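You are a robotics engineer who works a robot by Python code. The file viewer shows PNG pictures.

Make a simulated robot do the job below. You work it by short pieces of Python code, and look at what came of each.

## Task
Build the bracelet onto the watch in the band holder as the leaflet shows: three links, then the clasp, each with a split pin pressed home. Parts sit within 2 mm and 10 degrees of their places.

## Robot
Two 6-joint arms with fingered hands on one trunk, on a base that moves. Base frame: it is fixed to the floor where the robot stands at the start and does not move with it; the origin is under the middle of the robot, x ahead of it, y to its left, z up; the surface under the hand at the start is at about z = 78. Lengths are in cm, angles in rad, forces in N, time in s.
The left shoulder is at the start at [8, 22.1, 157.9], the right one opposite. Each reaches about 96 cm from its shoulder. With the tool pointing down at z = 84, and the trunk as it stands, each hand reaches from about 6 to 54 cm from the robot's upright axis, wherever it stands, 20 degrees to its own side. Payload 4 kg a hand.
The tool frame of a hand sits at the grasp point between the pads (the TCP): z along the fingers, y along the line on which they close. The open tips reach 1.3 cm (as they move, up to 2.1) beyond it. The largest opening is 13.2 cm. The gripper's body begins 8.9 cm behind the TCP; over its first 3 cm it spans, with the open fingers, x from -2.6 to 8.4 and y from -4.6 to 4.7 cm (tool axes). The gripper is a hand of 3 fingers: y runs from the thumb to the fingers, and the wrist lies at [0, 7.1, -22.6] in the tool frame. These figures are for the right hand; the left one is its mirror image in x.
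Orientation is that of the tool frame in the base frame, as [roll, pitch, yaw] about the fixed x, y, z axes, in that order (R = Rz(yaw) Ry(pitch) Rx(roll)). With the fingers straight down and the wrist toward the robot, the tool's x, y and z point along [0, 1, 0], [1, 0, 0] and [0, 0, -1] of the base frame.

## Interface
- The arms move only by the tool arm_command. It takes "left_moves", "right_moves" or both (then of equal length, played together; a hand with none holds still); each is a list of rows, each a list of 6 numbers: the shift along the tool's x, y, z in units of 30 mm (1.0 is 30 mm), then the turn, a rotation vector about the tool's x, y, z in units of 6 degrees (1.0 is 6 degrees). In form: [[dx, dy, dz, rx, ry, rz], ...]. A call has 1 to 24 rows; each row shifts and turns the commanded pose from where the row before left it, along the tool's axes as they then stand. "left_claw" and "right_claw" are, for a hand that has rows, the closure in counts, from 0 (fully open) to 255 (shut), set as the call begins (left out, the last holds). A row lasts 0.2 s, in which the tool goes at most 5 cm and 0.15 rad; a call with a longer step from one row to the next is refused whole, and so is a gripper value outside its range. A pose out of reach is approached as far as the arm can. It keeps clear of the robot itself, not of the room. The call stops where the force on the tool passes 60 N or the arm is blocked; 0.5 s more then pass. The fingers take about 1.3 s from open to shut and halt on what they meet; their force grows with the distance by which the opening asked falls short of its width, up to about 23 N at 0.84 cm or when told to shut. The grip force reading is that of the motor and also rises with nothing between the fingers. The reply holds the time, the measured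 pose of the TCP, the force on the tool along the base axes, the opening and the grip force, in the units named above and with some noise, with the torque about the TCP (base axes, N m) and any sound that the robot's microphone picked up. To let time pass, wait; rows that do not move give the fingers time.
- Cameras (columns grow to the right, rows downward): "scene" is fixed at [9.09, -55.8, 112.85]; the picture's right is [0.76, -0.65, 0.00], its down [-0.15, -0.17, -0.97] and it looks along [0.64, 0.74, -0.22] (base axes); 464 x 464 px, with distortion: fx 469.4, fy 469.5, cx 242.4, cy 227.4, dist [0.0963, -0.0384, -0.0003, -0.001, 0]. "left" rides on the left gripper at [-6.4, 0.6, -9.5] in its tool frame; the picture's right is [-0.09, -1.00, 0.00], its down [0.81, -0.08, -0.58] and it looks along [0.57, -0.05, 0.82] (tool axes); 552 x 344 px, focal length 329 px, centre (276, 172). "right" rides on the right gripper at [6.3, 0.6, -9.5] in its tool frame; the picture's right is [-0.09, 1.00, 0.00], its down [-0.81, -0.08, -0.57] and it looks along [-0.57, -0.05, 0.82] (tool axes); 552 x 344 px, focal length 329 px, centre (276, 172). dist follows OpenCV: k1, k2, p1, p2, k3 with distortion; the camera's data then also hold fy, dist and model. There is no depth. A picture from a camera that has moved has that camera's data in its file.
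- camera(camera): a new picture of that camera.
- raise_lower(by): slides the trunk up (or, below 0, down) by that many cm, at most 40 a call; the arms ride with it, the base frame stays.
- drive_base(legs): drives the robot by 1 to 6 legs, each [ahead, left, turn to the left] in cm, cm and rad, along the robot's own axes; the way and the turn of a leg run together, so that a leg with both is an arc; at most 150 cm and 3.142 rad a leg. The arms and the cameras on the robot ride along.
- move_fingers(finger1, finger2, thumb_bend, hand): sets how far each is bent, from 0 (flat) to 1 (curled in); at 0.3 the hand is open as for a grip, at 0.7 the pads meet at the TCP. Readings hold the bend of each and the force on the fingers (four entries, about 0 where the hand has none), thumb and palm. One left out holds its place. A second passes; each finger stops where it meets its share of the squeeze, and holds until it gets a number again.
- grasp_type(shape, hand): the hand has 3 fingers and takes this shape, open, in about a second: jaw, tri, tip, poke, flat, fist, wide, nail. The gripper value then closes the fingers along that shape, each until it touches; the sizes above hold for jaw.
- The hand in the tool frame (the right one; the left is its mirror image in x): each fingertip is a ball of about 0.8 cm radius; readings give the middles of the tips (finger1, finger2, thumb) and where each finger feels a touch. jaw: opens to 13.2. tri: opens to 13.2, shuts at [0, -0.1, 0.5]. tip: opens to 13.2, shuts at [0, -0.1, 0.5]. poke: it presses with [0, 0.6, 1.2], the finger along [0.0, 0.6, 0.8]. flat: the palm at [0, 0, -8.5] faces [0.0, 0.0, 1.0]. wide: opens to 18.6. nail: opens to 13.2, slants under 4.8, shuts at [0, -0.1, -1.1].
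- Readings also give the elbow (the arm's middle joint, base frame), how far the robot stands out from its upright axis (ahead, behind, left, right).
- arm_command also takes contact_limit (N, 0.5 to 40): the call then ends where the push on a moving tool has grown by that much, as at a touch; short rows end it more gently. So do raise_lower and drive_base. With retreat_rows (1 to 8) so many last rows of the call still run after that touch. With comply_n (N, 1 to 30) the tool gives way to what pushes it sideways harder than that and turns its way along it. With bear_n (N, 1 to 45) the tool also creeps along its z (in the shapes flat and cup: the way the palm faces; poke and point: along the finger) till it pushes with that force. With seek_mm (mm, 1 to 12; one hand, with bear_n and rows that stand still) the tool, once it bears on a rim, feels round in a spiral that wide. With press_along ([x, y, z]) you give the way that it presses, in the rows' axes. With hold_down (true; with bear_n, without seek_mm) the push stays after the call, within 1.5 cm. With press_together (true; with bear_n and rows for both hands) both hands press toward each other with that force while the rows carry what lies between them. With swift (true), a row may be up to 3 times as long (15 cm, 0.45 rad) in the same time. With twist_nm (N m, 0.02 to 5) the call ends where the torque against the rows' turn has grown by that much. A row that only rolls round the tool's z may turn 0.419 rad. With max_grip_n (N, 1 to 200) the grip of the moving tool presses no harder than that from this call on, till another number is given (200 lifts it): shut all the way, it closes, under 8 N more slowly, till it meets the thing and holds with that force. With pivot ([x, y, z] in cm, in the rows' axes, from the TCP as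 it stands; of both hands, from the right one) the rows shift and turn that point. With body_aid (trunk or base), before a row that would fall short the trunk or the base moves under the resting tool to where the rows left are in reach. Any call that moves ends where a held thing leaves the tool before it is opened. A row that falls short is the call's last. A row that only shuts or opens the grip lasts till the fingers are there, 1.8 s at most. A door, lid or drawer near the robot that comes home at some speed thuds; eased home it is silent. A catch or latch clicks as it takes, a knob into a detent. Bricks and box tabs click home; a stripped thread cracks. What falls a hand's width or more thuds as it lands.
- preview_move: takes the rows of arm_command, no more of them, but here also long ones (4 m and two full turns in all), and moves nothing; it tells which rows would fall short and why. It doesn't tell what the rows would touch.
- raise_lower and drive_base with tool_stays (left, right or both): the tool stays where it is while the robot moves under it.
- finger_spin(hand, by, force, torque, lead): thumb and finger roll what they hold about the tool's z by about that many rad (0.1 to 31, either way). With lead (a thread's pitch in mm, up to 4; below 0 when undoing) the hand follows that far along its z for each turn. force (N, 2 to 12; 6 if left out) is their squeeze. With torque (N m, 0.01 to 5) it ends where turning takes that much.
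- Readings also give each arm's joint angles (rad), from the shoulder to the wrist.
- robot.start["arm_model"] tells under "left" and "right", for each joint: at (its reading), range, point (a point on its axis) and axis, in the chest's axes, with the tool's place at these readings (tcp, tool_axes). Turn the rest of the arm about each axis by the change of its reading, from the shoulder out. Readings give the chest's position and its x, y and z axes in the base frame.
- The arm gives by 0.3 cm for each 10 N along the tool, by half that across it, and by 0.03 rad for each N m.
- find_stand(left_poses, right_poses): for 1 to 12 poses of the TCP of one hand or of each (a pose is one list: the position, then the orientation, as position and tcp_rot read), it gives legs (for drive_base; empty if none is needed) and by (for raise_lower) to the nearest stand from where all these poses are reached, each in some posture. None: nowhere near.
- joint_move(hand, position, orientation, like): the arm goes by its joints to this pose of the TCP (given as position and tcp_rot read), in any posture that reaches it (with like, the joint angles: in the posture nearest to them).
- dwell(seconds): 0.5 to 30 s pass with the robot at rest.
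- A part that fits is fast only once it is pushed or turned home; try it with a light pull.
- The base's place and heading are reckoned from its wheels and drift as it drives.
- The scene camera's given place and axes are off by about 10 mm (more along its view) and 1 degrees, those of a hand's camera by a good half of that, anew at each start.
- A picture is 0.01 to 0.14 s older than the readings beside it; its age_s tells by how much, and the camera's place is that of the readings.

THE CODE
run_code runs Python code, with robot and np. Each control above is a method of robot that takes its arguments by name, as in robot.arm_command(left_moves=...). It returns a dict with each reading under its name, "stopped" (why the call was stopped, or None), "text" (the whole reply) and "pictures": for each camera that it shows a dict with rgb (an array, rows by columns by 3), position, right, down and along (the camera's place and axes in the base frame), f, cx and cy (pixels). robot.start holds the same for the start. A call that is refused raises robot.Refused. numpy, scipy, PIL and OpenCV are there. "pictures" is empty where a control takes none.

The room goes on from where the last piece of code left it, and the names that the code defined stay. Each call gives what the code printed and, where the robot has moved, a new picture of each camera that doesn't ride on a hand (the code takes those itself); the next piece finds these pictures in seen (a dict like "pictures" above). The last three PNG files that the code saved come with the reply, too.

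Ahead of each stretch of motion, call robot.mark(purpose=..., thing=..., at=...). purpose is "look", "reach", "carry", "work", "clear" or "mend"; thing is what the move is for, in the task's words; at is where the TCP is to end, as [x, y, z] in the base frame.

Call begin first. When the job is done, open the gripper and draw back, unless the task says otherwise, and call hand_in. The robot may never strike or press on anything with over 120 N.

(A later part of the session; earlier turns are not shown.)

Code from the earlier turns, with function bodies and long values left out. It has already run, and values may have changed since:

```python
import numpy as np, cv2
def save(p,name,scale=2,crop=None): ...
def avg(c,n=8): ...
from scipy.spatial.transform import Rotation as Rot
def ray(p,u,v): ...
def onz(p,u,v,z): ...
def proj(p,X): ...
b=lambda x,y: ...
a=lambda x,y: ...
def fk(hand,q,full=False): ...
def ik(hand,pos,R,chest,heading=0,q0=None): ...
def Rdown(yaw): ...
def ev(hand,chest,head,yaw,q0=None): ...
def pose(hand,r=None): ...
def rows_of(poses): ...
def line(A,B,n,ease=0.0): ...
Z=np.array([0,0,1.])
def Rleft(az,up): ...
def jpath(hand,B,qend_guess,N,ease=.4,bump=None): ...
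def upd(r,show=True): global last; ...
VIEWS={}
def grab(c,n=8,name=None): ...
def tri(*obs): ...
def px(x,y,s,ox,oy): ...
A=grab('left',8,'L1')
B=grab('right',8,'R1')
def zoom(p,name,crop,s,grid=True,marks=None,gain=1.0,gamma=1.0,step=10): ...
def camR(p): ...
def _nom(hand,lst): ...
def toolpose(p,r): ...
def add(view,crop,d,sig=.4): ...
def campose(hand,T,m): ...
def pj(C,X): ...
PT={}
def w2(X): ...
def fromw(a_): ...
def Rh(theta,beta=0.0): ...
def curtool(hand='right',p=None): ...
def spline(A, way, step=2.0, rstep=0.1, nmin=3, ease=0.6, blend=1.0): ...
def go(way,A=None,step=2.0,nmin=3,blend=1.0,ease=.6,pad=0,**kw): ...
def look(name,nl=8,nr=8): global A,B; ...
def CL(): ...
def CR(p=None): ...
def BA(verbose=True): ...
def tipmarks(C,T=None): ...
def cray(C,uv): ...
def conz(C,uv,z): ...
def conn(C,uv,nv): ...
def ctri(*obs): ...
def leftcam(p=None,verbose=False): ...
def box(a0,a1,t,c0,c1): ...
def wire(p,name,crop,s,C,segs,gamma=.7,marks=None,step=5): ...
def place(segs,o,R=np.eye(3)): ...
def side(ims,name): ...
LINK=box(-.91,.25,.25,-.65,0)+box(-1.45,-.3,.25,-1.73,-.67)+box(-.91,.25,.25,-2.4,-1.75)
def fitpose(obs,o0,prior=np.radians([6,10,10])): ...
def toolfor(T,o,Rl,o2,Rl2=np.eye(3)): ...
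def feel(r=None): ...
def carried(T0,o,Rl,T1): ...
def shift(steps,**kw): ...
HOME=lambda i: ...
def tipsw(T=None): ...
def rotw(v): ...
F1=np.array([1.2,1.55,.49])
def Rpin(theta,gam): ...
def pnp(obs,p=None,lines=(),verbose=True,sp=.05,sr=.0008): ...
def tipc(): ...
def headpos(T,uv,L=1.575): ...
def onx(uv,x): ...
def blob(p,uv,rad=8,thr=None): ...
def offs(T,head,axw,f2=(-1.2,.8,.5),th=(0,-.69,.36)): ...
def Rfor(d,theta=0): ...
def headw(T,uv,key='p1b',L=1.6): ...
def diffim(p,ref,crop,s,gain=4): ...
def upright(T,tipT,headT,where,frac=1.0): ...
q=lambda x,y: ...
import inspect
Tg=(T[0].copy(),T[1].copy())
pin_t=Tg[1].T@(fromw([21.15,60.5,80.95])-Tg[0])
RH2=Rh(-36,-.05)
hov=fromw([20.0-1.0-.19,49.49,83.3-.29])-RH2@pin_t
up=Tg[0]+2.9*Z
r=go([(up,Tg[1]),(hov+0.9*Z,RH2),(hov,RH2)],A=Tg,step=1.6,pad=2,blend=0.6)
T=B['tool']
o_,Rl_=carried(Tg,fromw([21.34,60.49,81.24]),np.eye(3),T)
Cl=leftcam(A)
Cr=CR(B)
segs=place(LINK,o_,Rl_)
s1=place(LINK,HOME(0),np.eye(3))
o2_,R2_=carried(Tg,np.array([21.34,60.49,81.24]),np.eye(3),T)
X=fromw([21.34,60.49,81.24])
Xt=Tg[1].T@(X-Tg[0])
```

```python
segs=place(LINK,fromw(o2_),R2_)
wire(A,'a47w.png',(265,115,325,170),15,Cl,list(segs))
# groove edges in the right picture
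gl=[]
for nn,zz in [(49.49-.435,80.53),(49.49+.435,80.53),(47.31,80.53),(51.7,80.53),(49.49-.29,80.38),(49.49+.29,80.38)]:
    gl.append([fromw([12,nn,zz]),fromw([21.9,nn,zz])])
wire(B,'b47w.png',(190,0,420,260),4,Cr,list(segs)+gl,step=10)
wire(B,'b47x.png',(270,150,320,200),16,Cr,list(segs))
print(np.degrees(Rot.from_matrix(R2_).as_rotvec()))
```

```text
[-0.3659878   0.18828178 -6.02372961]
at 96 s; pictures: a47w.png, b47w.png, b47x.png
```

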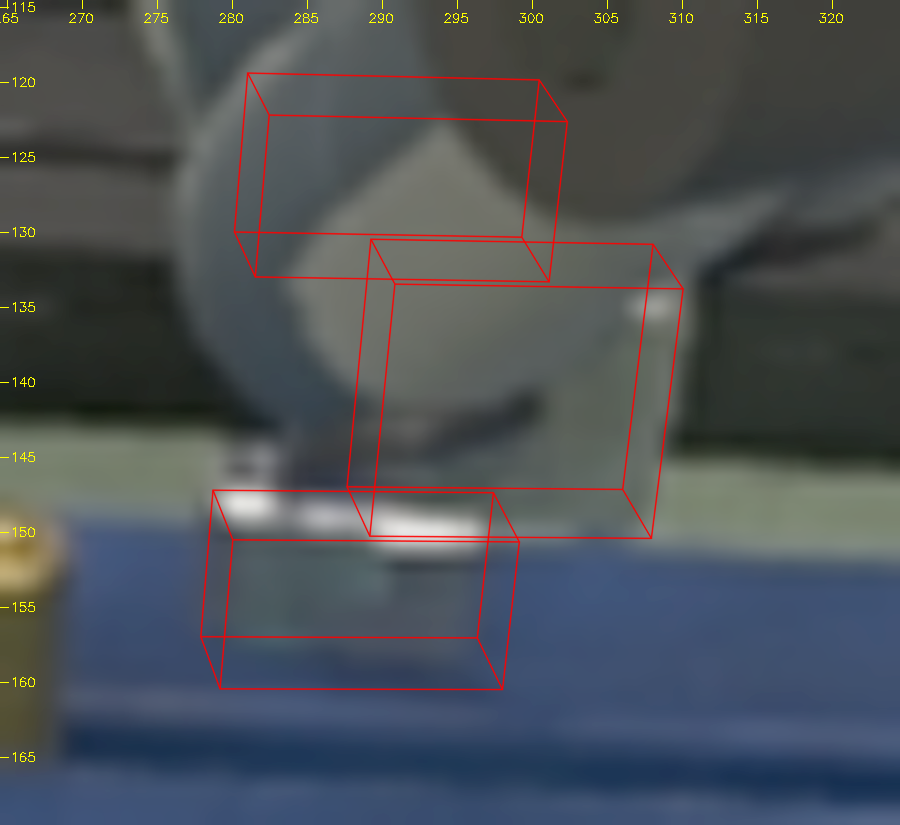

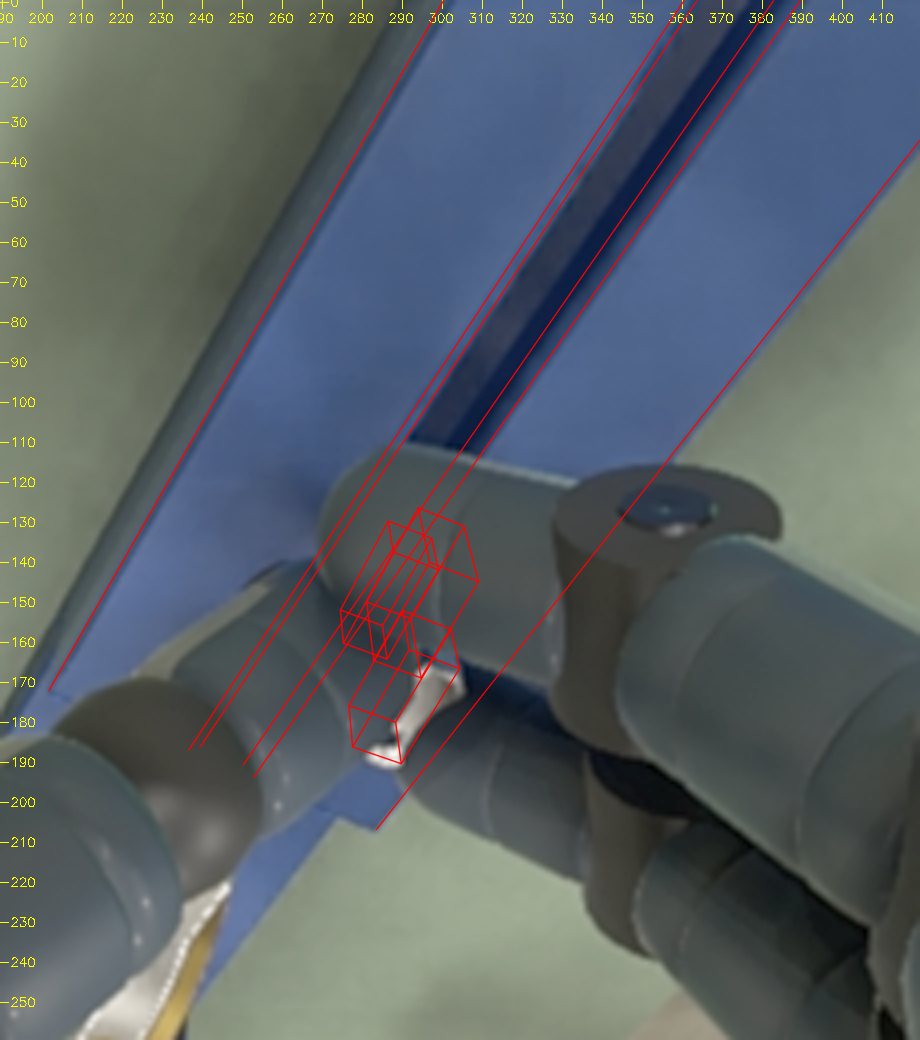

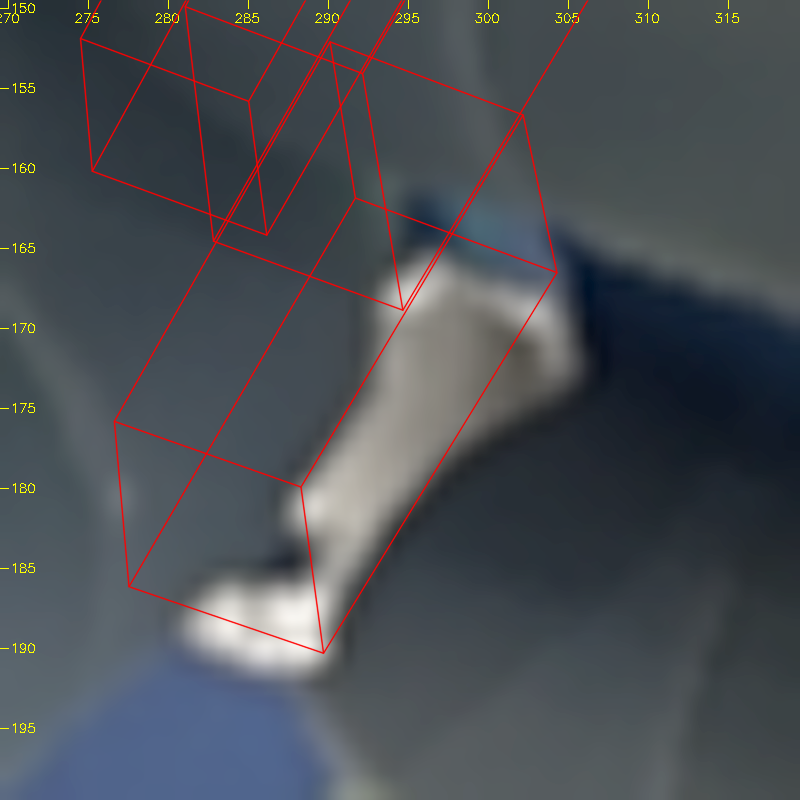

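```python
print(list(VIEWS.keys())[-12:])
ks=[k for k in VIEWS if k.endswith('45') or k.startswith('45') or '45' in k]
print(ks)
def cr(p,crop,s,gamma=0.8):
    import cv2
    im=p['rgb'][crop[1]:crop[3],crop[0]:crop[2]].astype(np.float32)/255
    im=cv2.resize(im,None,fx=s,fy=s,interpolation=cv2.INTER_CUBIC).clip(0,1)**gamma
    return (im*255).astype(np.uint8)
kk=[k for k in ks if 'R' in k][0]
P45=VIEWS[kk]
zoom(P45,'z1.png',(270,150,320,200),16,gamma=0.8,step=5)
zoom(B,'z2.png',(270,150,320,200),16,gamma=0.8,step=5)
```

```text
['L42', 'R42', 'L43', 'R43', 'L44', 'R44', 'L45', 'R45', 'L46', 'R46', 'L47', 'R47']
['L45', 'R45']
at 96 s; pictures: z1.png, z2.png
```

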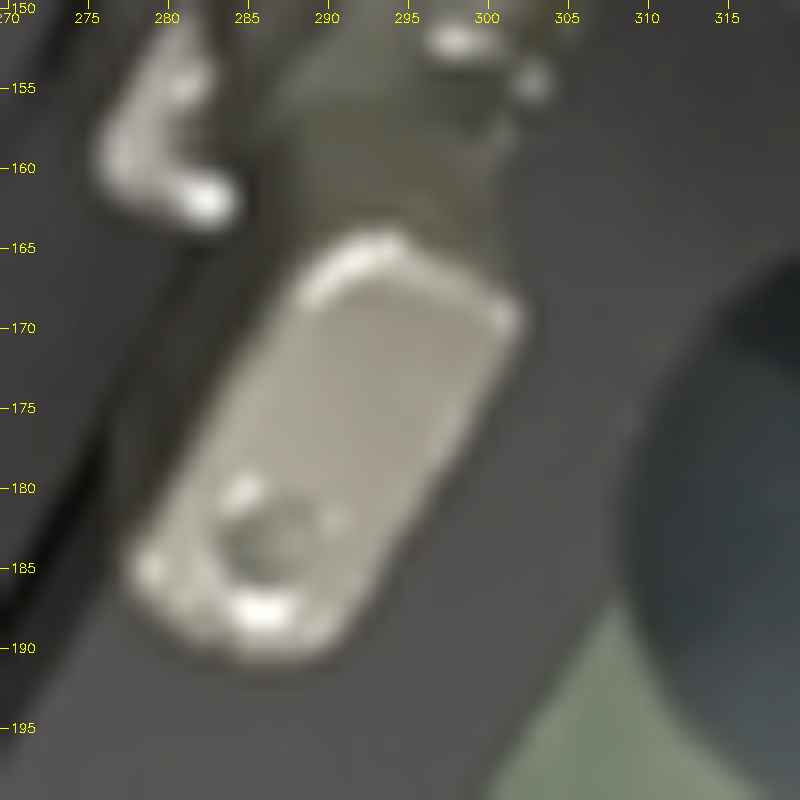

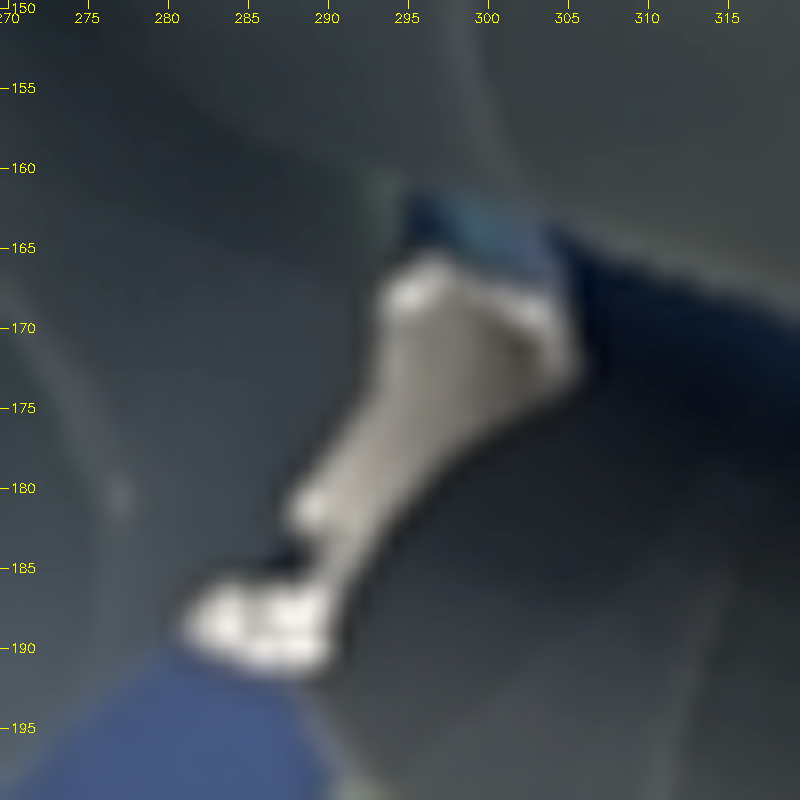

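```python
C45=CR(P45)
pr=lambda a,b,c: pj(C45,fromw([21.34+a,60.49+b,81.24+c]))
print(pr(0,0,0),pr(-.91,0,0))
obs=[(Cr,(0,0,0),pr(0,0,0)+np.array([2.1,.8]),0.5),(Cr,(-.91,0,0),pr(-.91,0,0)+np.array([3.7,2.0]),0.5),
 (Cl,(.25,-.2,-2.4),(278.3,158.0),1.0),(Cl,(-.91,-.2,-2.4),(296.3,159.8),1.0),
 (Cl,(-1.47,-.2,-.69),(310.7,133.3),1.0),(Cl,(-1.47,-.2,-1.71),(308,150.3),1.0),
 (Cl,(.15,-.22,-1.77),(280.5,148.0),1.0)]
try:
    out=fitpose(obs,fromw(o2_))
    print(out)
except Exception as e:
    print('ERR',e)
print(tipsw())
```

```text
[286.62644806 183.24688511] [298.01828605 164.19165839]
origin [ 48.15 -26.74  67.85] [0.82 1.85 0.6 ] rot(g,n,z) deg [ -81.8 -162.1  -31.7] [4.1 3.5 4.3] res [ 481.8  412.9  454.7  451.2  183.  -298.8  166.4 -298.4  161.1 -287.2  158.7 -294.4  183.8 -294.7]
(array([ 48.15405312, -26.7410432 ,  67.85424769]), array([[-0.60386544,  0.76640685,  0.21901388],
       [ 0.79243326,  0.54758788,  0.26869509],
       [ 0.08600041,  0.33580955, -0.93799567]]))
[[17.07985374 50.15989929 83.26594973]
 [18.72508727 48.45935669 83.06932443]
 [18.6346795  50.19224905 83.2142745 ]]
at 96 s; pictures: none, as the robot has not moved
```

```python
o,Rl=fitpose(obs,o2_)
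for X in [(0,0,0),(.25,0,-2.4),(-.91,0,-2.4),(-1.47,0,-1.7)]:
    print(X,np.round(o+Rl@np.array(X),2))
print(w2(B['tool'][0]),B['read'] if not isinstance(B['read'],tuple) else w2(B['read'][0]))
```

```text
origin [18.84 49.27 83.47] [0.03 0.03 0.05] rot(g,n,z) deg [ 0.8 -2.1 -0.6] [3.8 1.2 1.6] res [-0.6  1.1  0.5 -0.9 -0.3 -0.   0.7 -0.3 -0.   0.7 -0.1 -0.4  0.4  0.7]
(0, 0, 0) [18.84 49.27 83.47]
(0.25, 0, -2.4) [19.18 49.29 81.08]
(-0.91, 0, -2.4) [18.02 49.31 81.04]
(-1.47, 0, -1.7) [17.43 49.3  81.72]
[18.22088226 49.75775078 83.50767372] {'stopped': None, 'text': "clock: 95.8\nleft_position: [46.75, 0.3, 84.2]\nleft_tcp_rot: [0.011, 1.433, -0.438]\nleft_ft_force: [0.6, 0.5, 0.8]\nleft_mean force: [0.39, -0.13, -0.41]\nleft_wrist_torque: [-0.01, -0.01, -0.02]\nleft_width: 13.22\nleft_grip_force: 0.0\nleft_shape: jaw\nleft_bend: [0.3, 0.3, 0.3]\nleft_finger forces: [0.0, 0.0, 0.1, 0.0, 0.0, 0.0]\nleft_fingertips: [[-1.16, 7.42, 0.5], [1.17, 7.43, 0.48], [0.01, -7.52, 0.38]]\nleft_joint angles: [-0.257, -0.206, 0.0, 1.183, 2.08, -1.098, -0.846]\nleft_elbow: [4.19, 23.03, 103.57]\nright_position: [52.79, -4.29, 83.55]\nright_tcp_rot: [3.086, 0.0, -1.376]\nright_ft_force: [-0.5, 0.3, -0.3]\nright_mean force: [-0.03, 0.33, -0.11]\nright_wrist_torque: [0.01, 0.0, 0.01]\nright_width: 0.0\nright_grip_force: 10.1\nright_shape: tip\nright_bend: [0.72, 0.7, 0.72]\nright_finger forces: [0.0, 7.2, 0.1, 0.0, 8.5, 0.0]\nright_fingertips: [[1.16, 0.33, 0.26], [-1.17, 0.73, 0.48], [-0.08, -0.61, 0.26]]\nright_touch: [-, [-0.75, 0.27, 0.46], [-0.33, -0.23, 0.32]]\nright_joint angles: [-0.403, 0.113, 0.0, 1.637, -0.138, -1.119, -2.913]\nright_elbow: [15.23, -18.88, 104.09]\nright joints allow a turn about the tool's z of: [1.745, 0.0]\ntrunk travel left (down, up): [-66.2, 17.8]\nrobot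 x, y, heading: [0.22, -0.27, -0.002]\nstands out: [58.6, 29.0, 30.9, 31.5]\nchest position: [0.21, -0.04, 140.92]\nchest axes: [[1.0, 0.0, -0.0017], [0.0, 1.0, -0.0002], [0.0017, 0.0002, 1.0]]", 'clock': 95.8, 'left_position': [46.75, 0.3, 84.2], 'left_tcp_rot': [0.011, 1.433, -0.438], 'left_ft_force': [0.6, 0.5, 0.8], 'left_mean force': [0.39, -0.13, -0.41], 'left_wrist_torque': [-0.01, -0.01, -0.02], 'left_width': 13.22, 'left_grip_force': 0.0, 'left_shape': 'jaw', 'left_bend': [0.3, 0.3, 0.3], 'left_finger forces': [0.0, 0.0, 0.1, 0.0, 0.0, 0.0], 'left_fingertips': [[-1.16, 7.42, 0.5], [1.17, 7.43, 0.48], [0.01, -7.52, 0.38]], 'left_joint angles': [-0.257, -0.206, 0.0, 1.183, 2.08, -1.098, -0.846], 'left_elbow': [4.19, 23.03, 103.57], 'right_position': [52.79, -4.29, 83.55], 'right_tcp_rot': [3.086, 0.0, -1.376], 'right_ft_force': [-0.5, 0.3, -0.3], 'right_mean force': [-0.03, 0.33, -0.11], 'right_wrist_torque': [0.01, 0.0, 0.01], 'right_width': 0.0, 'right_grip_force': 10.1, 'right_shape': 'tip', 'right_bend': [0.72, 0.7, 0.72], 'right_finger forces': [0.0, 7.2, 0.1, 0.0, 8.5, 0.0], 'right_fingertips': [[1.16, 0.33, 0.26], [-1.17, 0.73, 0.48], [-0.08, -0.61, 0.26]], 'right_touch': [None, [-0.75, 0.27, 0.46], [-0.33, -0.23, 0.32]], 'right_joint angles': [-0.403, 0.113, 0.0, 1.637, -0.138, -1.119, -2.913], 'right_elbow': [15.23, -18.88, 104.09], "right joints allow a turn about the tool's z of": [1.745, 0.0], 'trunk travel left (down, up)': [-66.2, 17.8], 'robot x, y, heading': [0.22, -0.27, -0.002], 'stands out': [58.6, 29.0, 30.9, 31.5], 'chest position': [0.21, -0.04, 140.92], 'chest axes': [[1.0, 0.0, -0.0017], [0.0, 1.0, -0.0002], [0.0017, 0.0002, 1.0]]}
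at 96 s; pictures: none, as the robot has not moved
```

```python
Tprev=B['tool']; oprev,Rprev=o.copy(),Rl.copy()
r=shift([(.06,.12,-.15),(.05,.09,-.2),(0,0,0),(0,0,0)],contact_limit=2.5)
look('48')
T=B['tool']; o,Rl=carried(Tprev,oprev,Rprev,T)
for X in [(0,0,0),(.25,0,-2.4),(-.91,0,-2.4),(-1.47,0,-1.7)]:
    print(X,np.round(o+Rl@np.array(X),2))
Cl=leftcam(A); Cr=CR(B)
segs=place(LINK,fromw(o),Rl)
wire(A,'a48w.png',(255,115,325,175),12,Cl,list(segs))
wire(B,'b48w.png',(190,0,420,260),4,Cr,gl,step=10)
```

```text
t 96.7 stop None R [53.03, -4.35, 83.21] [3.087, 0.001, -1.374] F [-0.2, 0.2, -0.6] w 0.0 grip 10.4
F gnz [ 0.12 -0.05 -0.15] fing [0.0, 7.7, 0.0, 0.0, 8.9, 0.0] [None, [-0.84, 0.34, 0.44], [-0.33, -0.13, 0.37]]
tool [18.25 49.95 83.27] tips [[1.16, 0.33, 0.26], [-1.17, 0.73, 0.48], [0.0, -0.58, 0.41]]
(0, 0, 0) [18.87 49.46 83.23]
(0.25, 0, -2.4) [19.21 49.49 80.84]
(-0.91, 0, -2.4) [18.05 49.5  80.8 ]
(-1.47, 0, -1.7) [17.47 49.49 81.48]
at 97 s; pictures: scene, a48w.png, b48w.png
```

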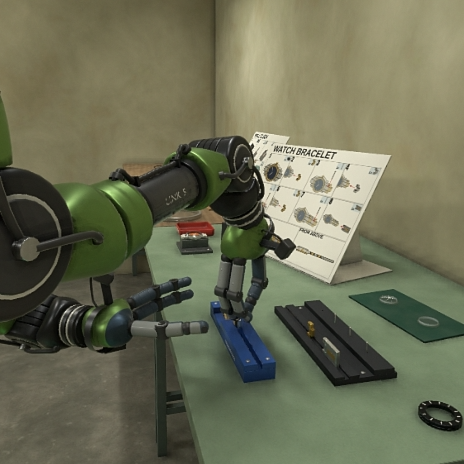

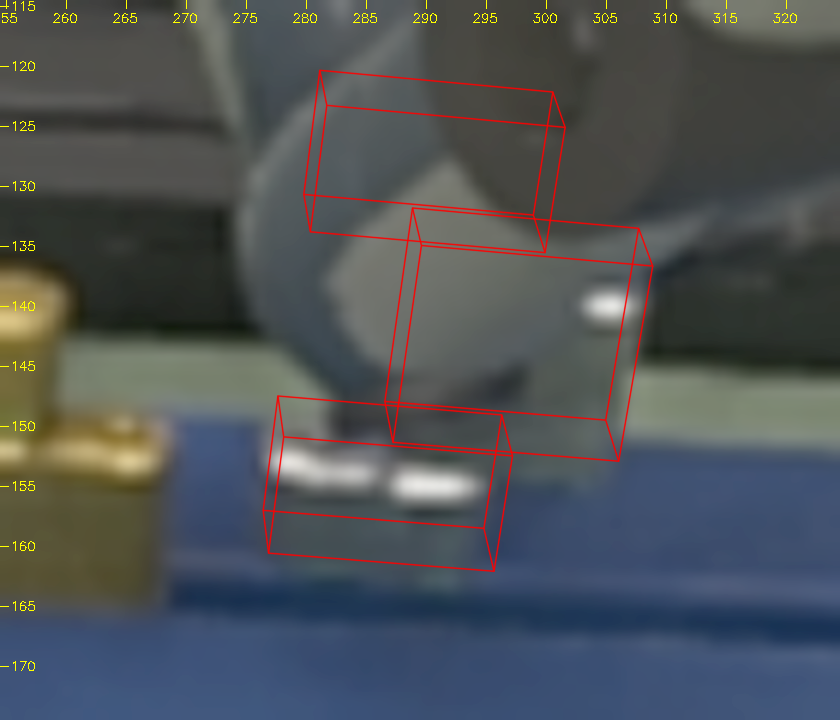

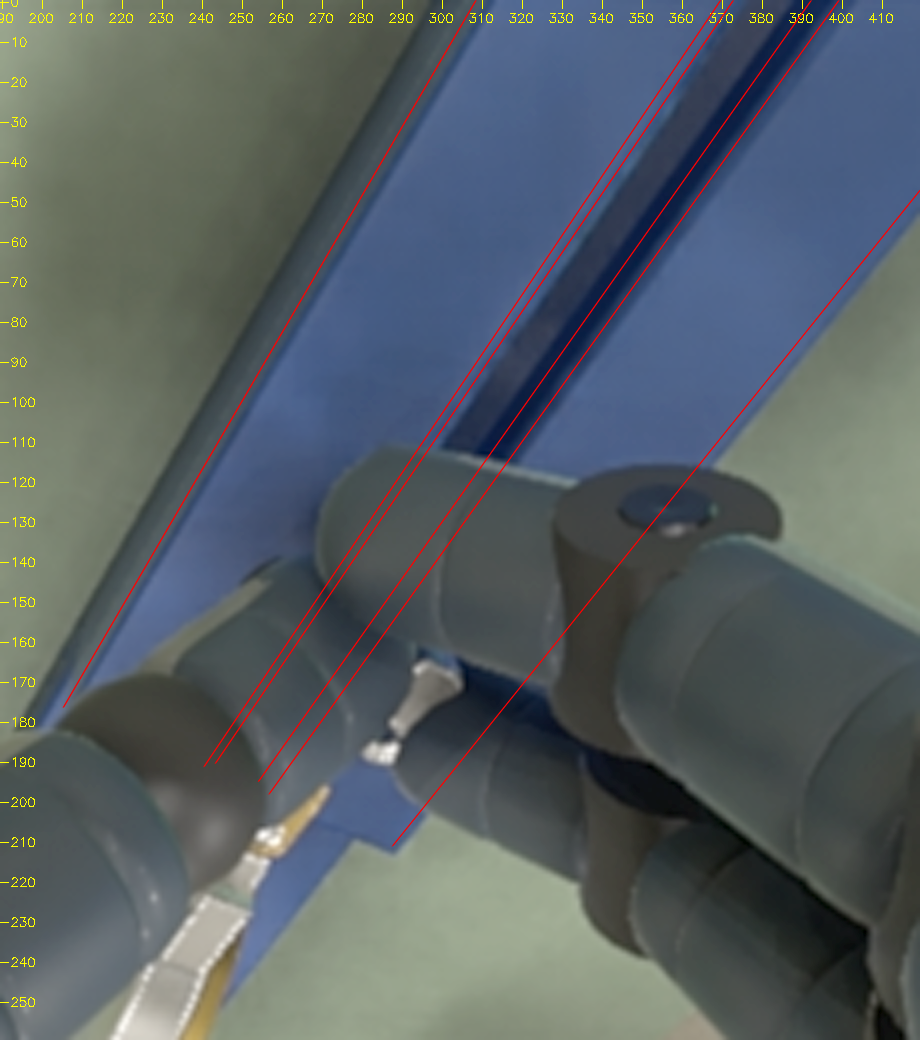

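```python
r=shift([(0,0,-.25),(0,0,-.25),(0,0,-.25),(0,0,-.17),(0,0,-.1),(0,0,0),(0,0,0)],contact_limit=2.5)
look('49')
T=B['tool']; o,Rl=carried(Tprev,oprev,Rprev,T)
print(o)
Cl=leftcam(A); Cr=CR(B)
segs=place(LINK,fromw([o[0],49.49,82.04]),np.eye(3))
wire(A,'a49w.png',(245,120,325,185),11,Cl,list(segs))
zoom(B,'b49.png',(220,100,360,240),6,gamma=0.8)
```

```text
t 97.9 stop stopped in row 3 (right hand): the force on the tool changed by as much as was asked; the commanded pose now lies on the row's line, as far along as the tool got R [53.0, -4.39, 83.08] [3.087, 0.003, -1.375] F [0.1, 0.2, 0.7] w 0.0 grip 9.9
["stopped in row 3 (right hand): the force on the tool changed by as much as was asked; the commanded pose now lies on the row's line, as far along as the tool got"]
F gnz [0.22 0.01 0.7 ] fing [0.0, 8.3, 0.0, 0.0, 9.4, 0.0] [None, [-0.82, 0.24, 0.56], [-0.31, -0.01, 0.44]]
tool [18.23 50.04 83.06] tips [[1.16, 0.33, 0.26], [-1.17, 0.73, 0.48], [0.0, -0.58, 0.41]]
[18.84930521 49.54950735 83.02005888]
at 98 s; pictures: scene, a49w.png, b49.png
```

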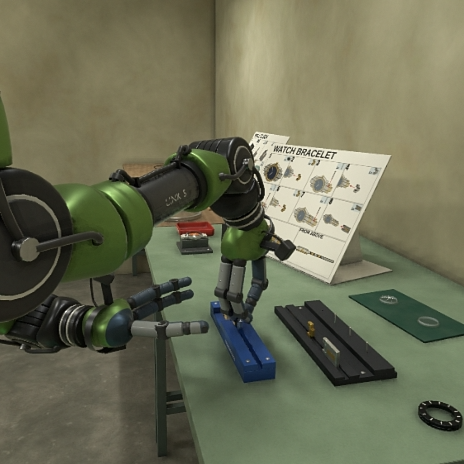

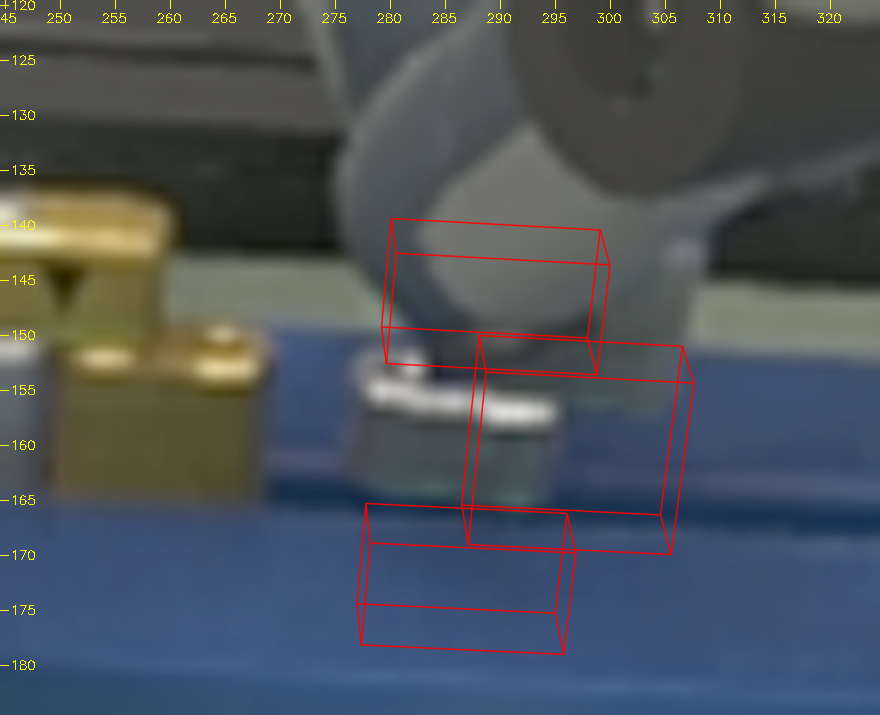

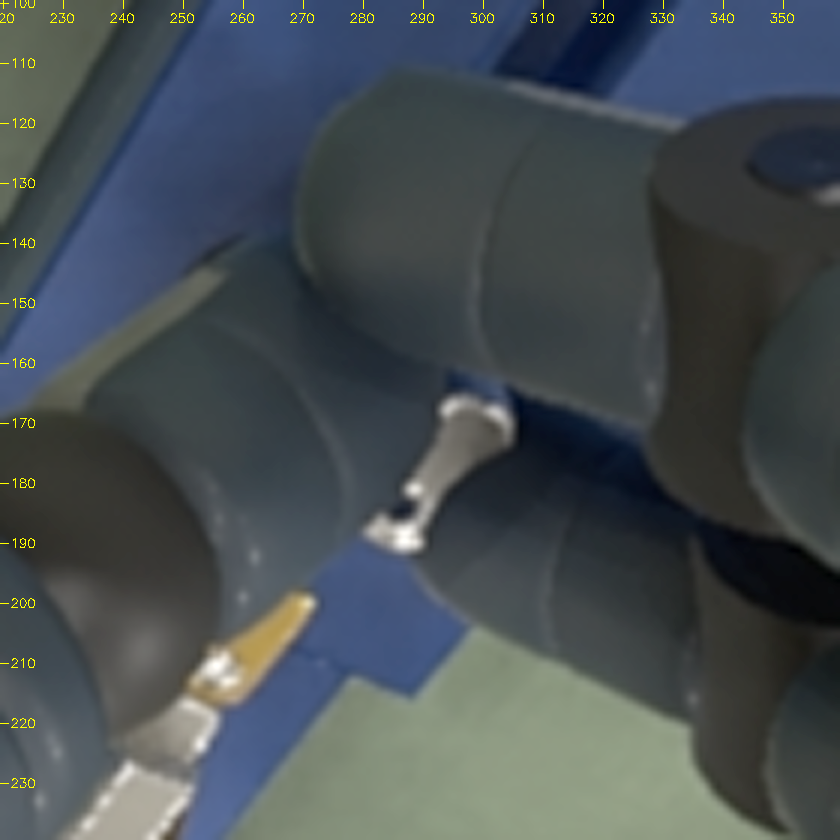

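```python
zoom(A,'a49z.png',(268,145,308,175),24,gamma=0.55,step=5)
wire(B,'b49w.png',(190,0,420,260),4,Cr,gl,step=10)
for nn in [49.055,49.2,49.78,49.925]:
    print(nn,[np.round(pj(Cl,fromw([gg,nn,80.53])),1) for gg in (19.2,18.0)])
print(pj(Cr,HOME(0)), pj(Cr,fromw([21.91,47.31,80.53])), pj(Cr,PT['hnB2']))
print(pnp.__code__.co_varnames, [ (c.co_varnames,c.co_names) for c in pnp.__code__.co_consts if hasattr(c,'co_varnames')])
```

```text
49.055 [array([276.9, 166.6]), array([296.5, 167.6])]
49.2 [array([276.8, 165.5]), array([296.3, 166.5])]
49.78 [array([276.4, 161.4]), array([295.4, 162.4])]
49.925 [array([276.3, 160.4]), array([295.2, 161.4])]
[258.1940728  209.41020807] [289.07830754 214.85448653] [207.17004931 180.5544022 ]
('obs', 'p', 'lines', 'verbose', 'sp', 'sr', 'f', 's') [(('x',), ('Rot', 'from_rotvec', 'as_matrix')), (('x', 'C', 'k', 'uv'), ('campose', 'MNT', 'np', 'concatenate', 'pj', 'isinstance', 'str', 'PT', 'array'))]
at 98 s; pictures: a49z.png, b49w.png
```

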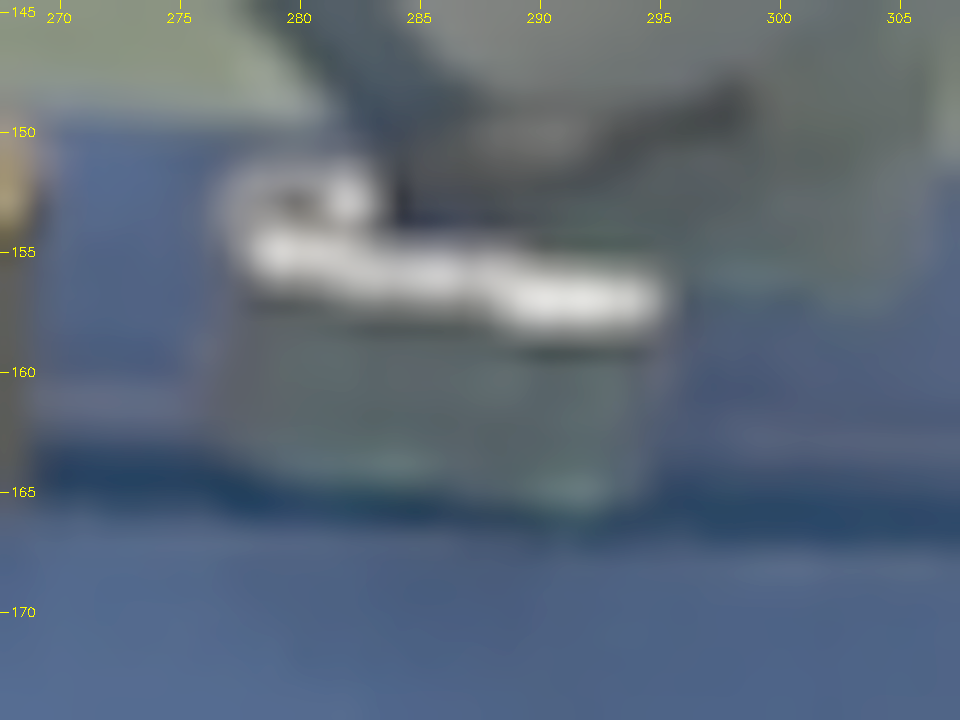

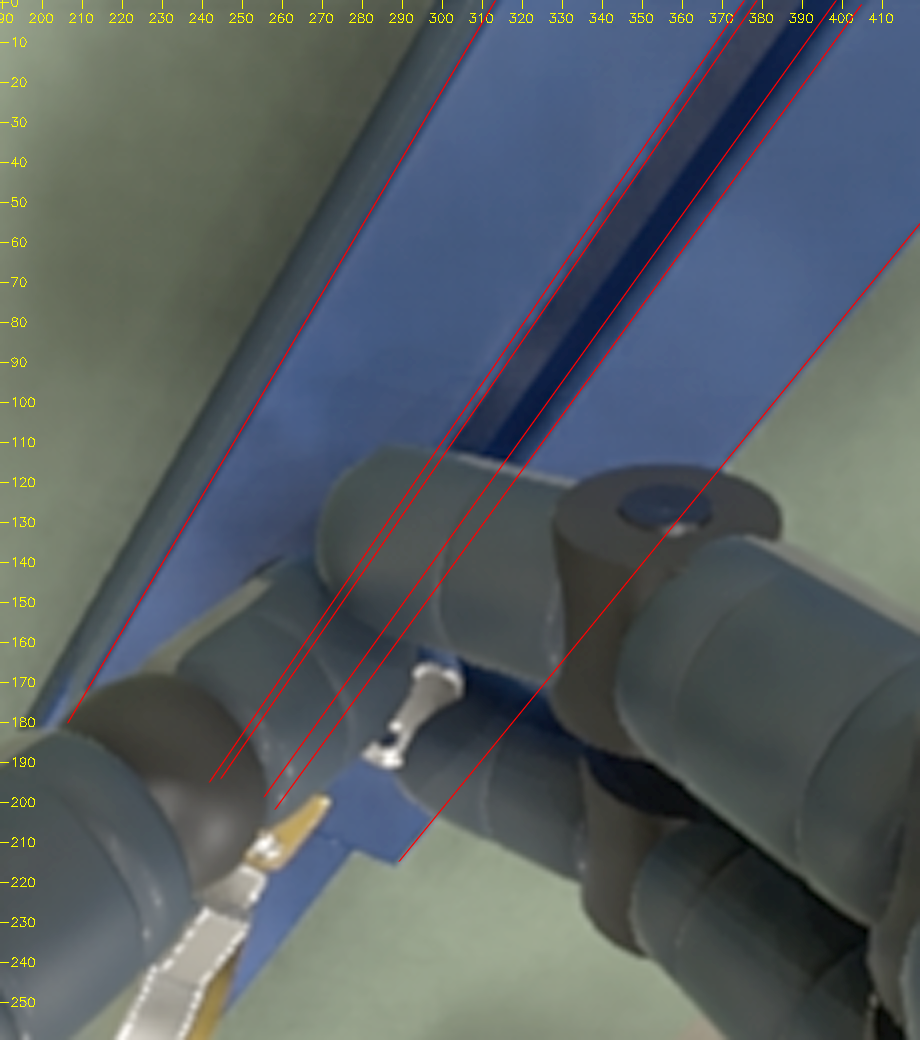

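```python
r=shift([(0,-.08,.04),(0,-.06,0),(0,0,-.05),(0,0,-.15),(0,0,-.2),(0,0,-.2),(0,0,-.2),(0,0,-.1),(0,0,0),(0,0,0)],contact_limit=2.5)
look('50')
T=B['tool']; o,Rl=carried(Tprev,oprev,Rprev,T)
print(o)
Cl=leftcam(A); Cr=CR(B)
segs=place(LINK,fromw([o[0],49.49,82.04]),np.eye(3))
wire(A,'a50w.png',(245,120,325,185),11,Cl,list(segs))
zoom(B,'b50.png',(220,100,360,240),6,gamma=0.8)
```

```text
t 100.0 stop None R [52.92, -4.31, 82.15] [3.087, 0.001, -1.374] F [0.9, -0.7, 1.6] w 0.0 grip 10.1
F gnz [-0.14  0.47  1.16] fing [0.1, 7.6, 0.0, 0.1, 9.4, 0.0] [None, [-0.83, 0.34, 0.5], [-0.29, -0.11, 0.41]]
tool [18.29 49.92 82.14] tips [[1.16, 0.33, 0.26], [-1.17, 0.73, 0.48], [0.0, -0.58, 0.41]]
[18.90752007 49.4285132  82.10489601]
at 100 s; pictures: scene, a50w.png, b50.png
```

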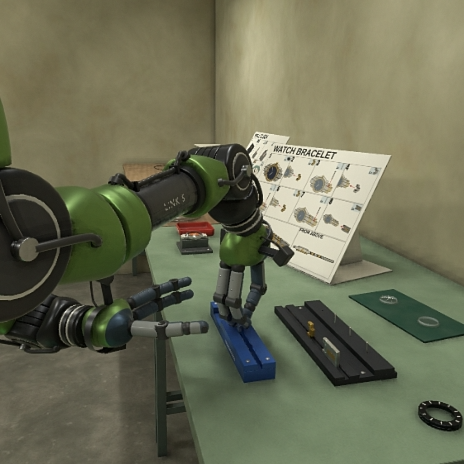

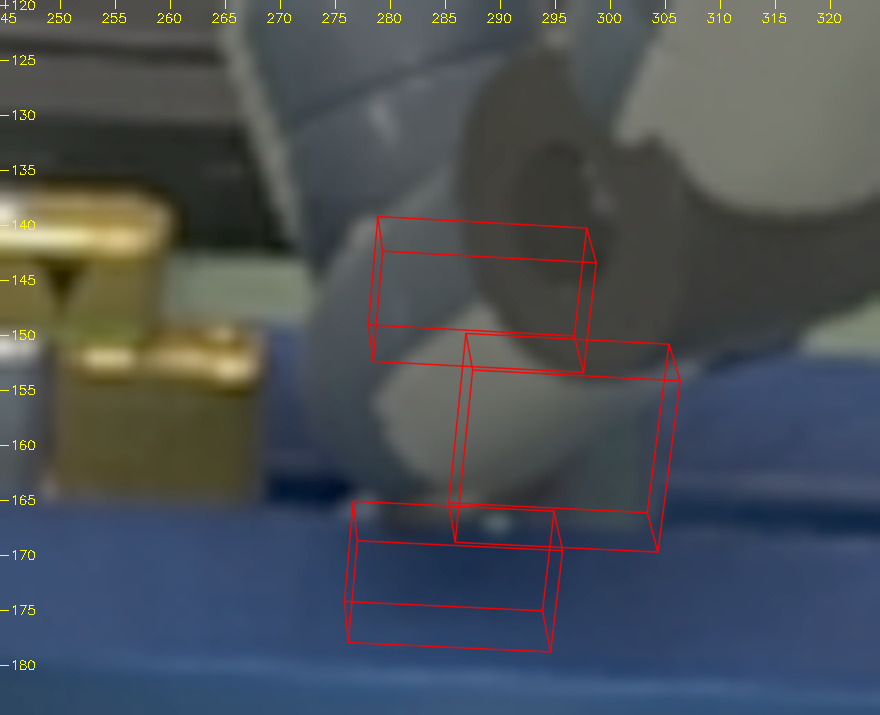

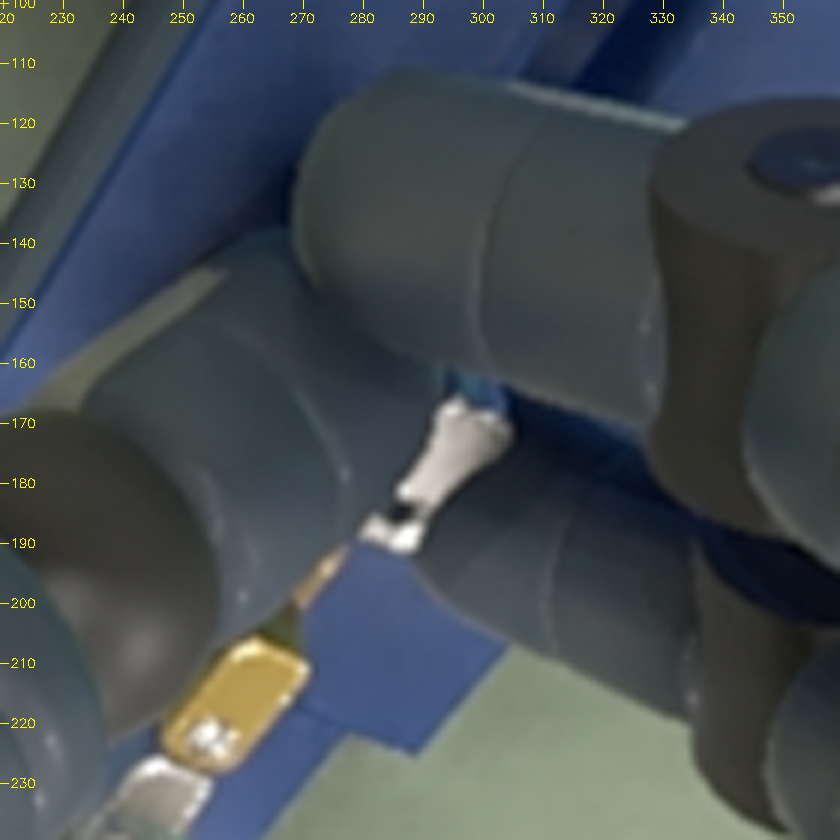

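```python
RPU=Rh(-33.5,.03)
Ppush=fromw([16.52,49.47,81.68])-RPU@np.array(F1)
print(w2(Ppush), w2(T[0]))
for t_ in ([1.2,1.55,.49],[-1.2,1.6,.5],[0,-1.6,.42]): print(np.round(w2(Ppush+RPU@np.array(t_)),2))
robot.mark(purpose='work',thing='silver link',at=[float(x) for x in fromw(w2(Ppush)+np.array([1.35,0,0]))])
Tn=curtool()
poses=line(Tn,(Ppush,RPU),3)
print(len(poses))
rows=[[0]*6]*2+[list(map(float,x)) for x in rows_of([Tn]+list(poses) if len(poses)==3 else list(poses))]+[[0]*6]
print(np.round(rows,2))
```

```text
[18.36766811 50.08736077 82.21627254] [18.28986043 49.92137945 82.14180098]
[16.52 49.47 81.68]
[18.49 48.1  81.67]
[19.26 51.43 81.84]
4
[[ 0.    0.    0.    0.    0.    0.  ]
 [ 0.    0.    0.    0.    0.    0.  ]
 [ 0.   -0.02 -0.01  0.27 -0.    0.14]
 [ 0.   -0.02 -0.01  0.27 -0.    0.14]
 [ 0.   -0.02 -0.01  0.27 -0.    0.14]
 [ 0.    0.    0.    0.    0.    0.  ]]
at 100 s; pictures: none, as the robot has not moved
```

```python
r=robot.arm_command(right_moves=rows,right_claw=225,contact_limit=4); upd(r); feel(r)
look('51')
T=B['tool']; Cl=leftcam(A); Cr=CR(B)
print(tipsw())
segs=place(LINK,fromw([18.92,49.49,82.04]),np.eye(3))
wire(A,'a51w.png',(245,120,345,185),9,Cl,list(segs))
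wire(B,'b51w.png',(220,100,360,240),6,Cr,list(segs)+list(place(LINK,HOME(0),np.eye(3))),step=10)
```

```text
t 102.3 stop None R [53.04, -4.27, 82.36] [-3.111, 0.0, -1.42] F [-0.3, 0.5, -0.4] w 1.48 grip 0.0
F gnz [ 0.33 -0.48 -0.4 ] fing [0.0, 0.0, 0.1, 0.1, 0.0, 0.1] None
tool [18.33 50.02 82.3 ] tips [[1.23, 1.57, 0.52], [-1.28, 1.57, 0.63], [-0.01, -1.66, 0.41]]
[[16.44677216 49.3940651  81.73620871]
 [18.54580133 48.0179378  81.62418091]
 [19.254881   51.40741077 81.94492848]]
at 102 s; pictures: scene, a51w.png, b51w.png
```

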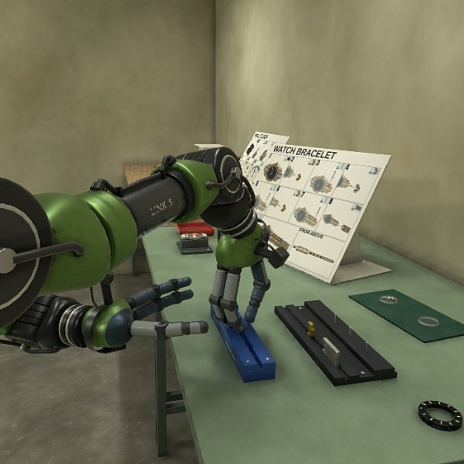

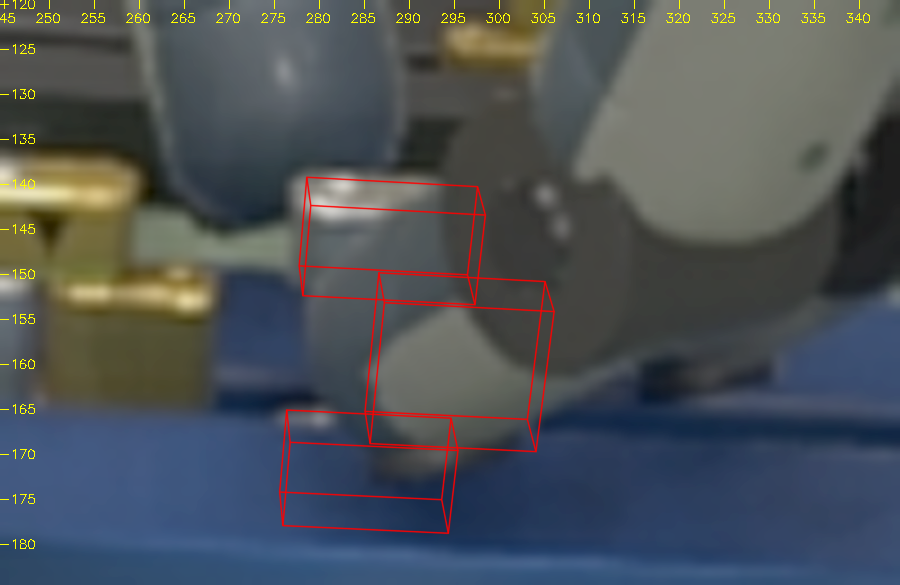

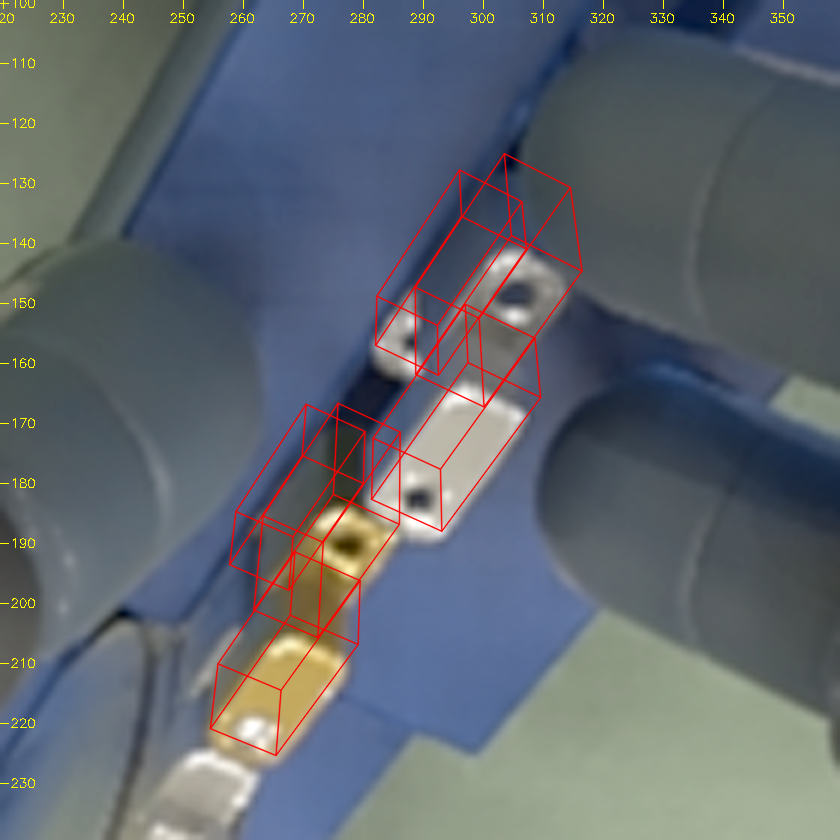

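```python
r=shift([(.2,.06,-.06),(.25,0,0),(.25,0,0),(.25,0,0),(.2,0,0),(.15,0,0),(.1,0,0),(0,0,0),(0,0,0)],contact_limit=3)
look('52')
T=B['tool']; Cl=leftcam(A); Cr=CR(B)
print(tipsw())
segs=list(place(LINK,HOME(1),np.eye(3)))
wire(A,'a52w.png',(230,120,320,185),10,Cl,segs)
zoom(B,'b52.png',(250,120,340,220),9,gamma=0.8)
```

```text
t 104.3 stop None R [53.86, -3.0, 82.21] [-3.111, 0.0, -1.422] F [0.1, -0.6, -0.3] w 1.48 grip 0.0
F gnz [-0.46 -0.09  0.17] fing [0.5, 0.1, 0.0, 0.1, 0.0, 0.0] [[0.62, 1.14, 0.88], None, None]
tool [19.83 50.16 82.23] tips [[1.19, 1.61, 0.58], [-1.28, 1.57, 0.63], [-0.01, -1.66, 0.41]]
[[17.95909601 49.48353769 81.60453898]
 [20.04670926 48.16288513 81.55212001]
 [20.75335862 51.55301053 81.87133228]]
at 104 s; pictures: scene, a52w.png, b52.png
```

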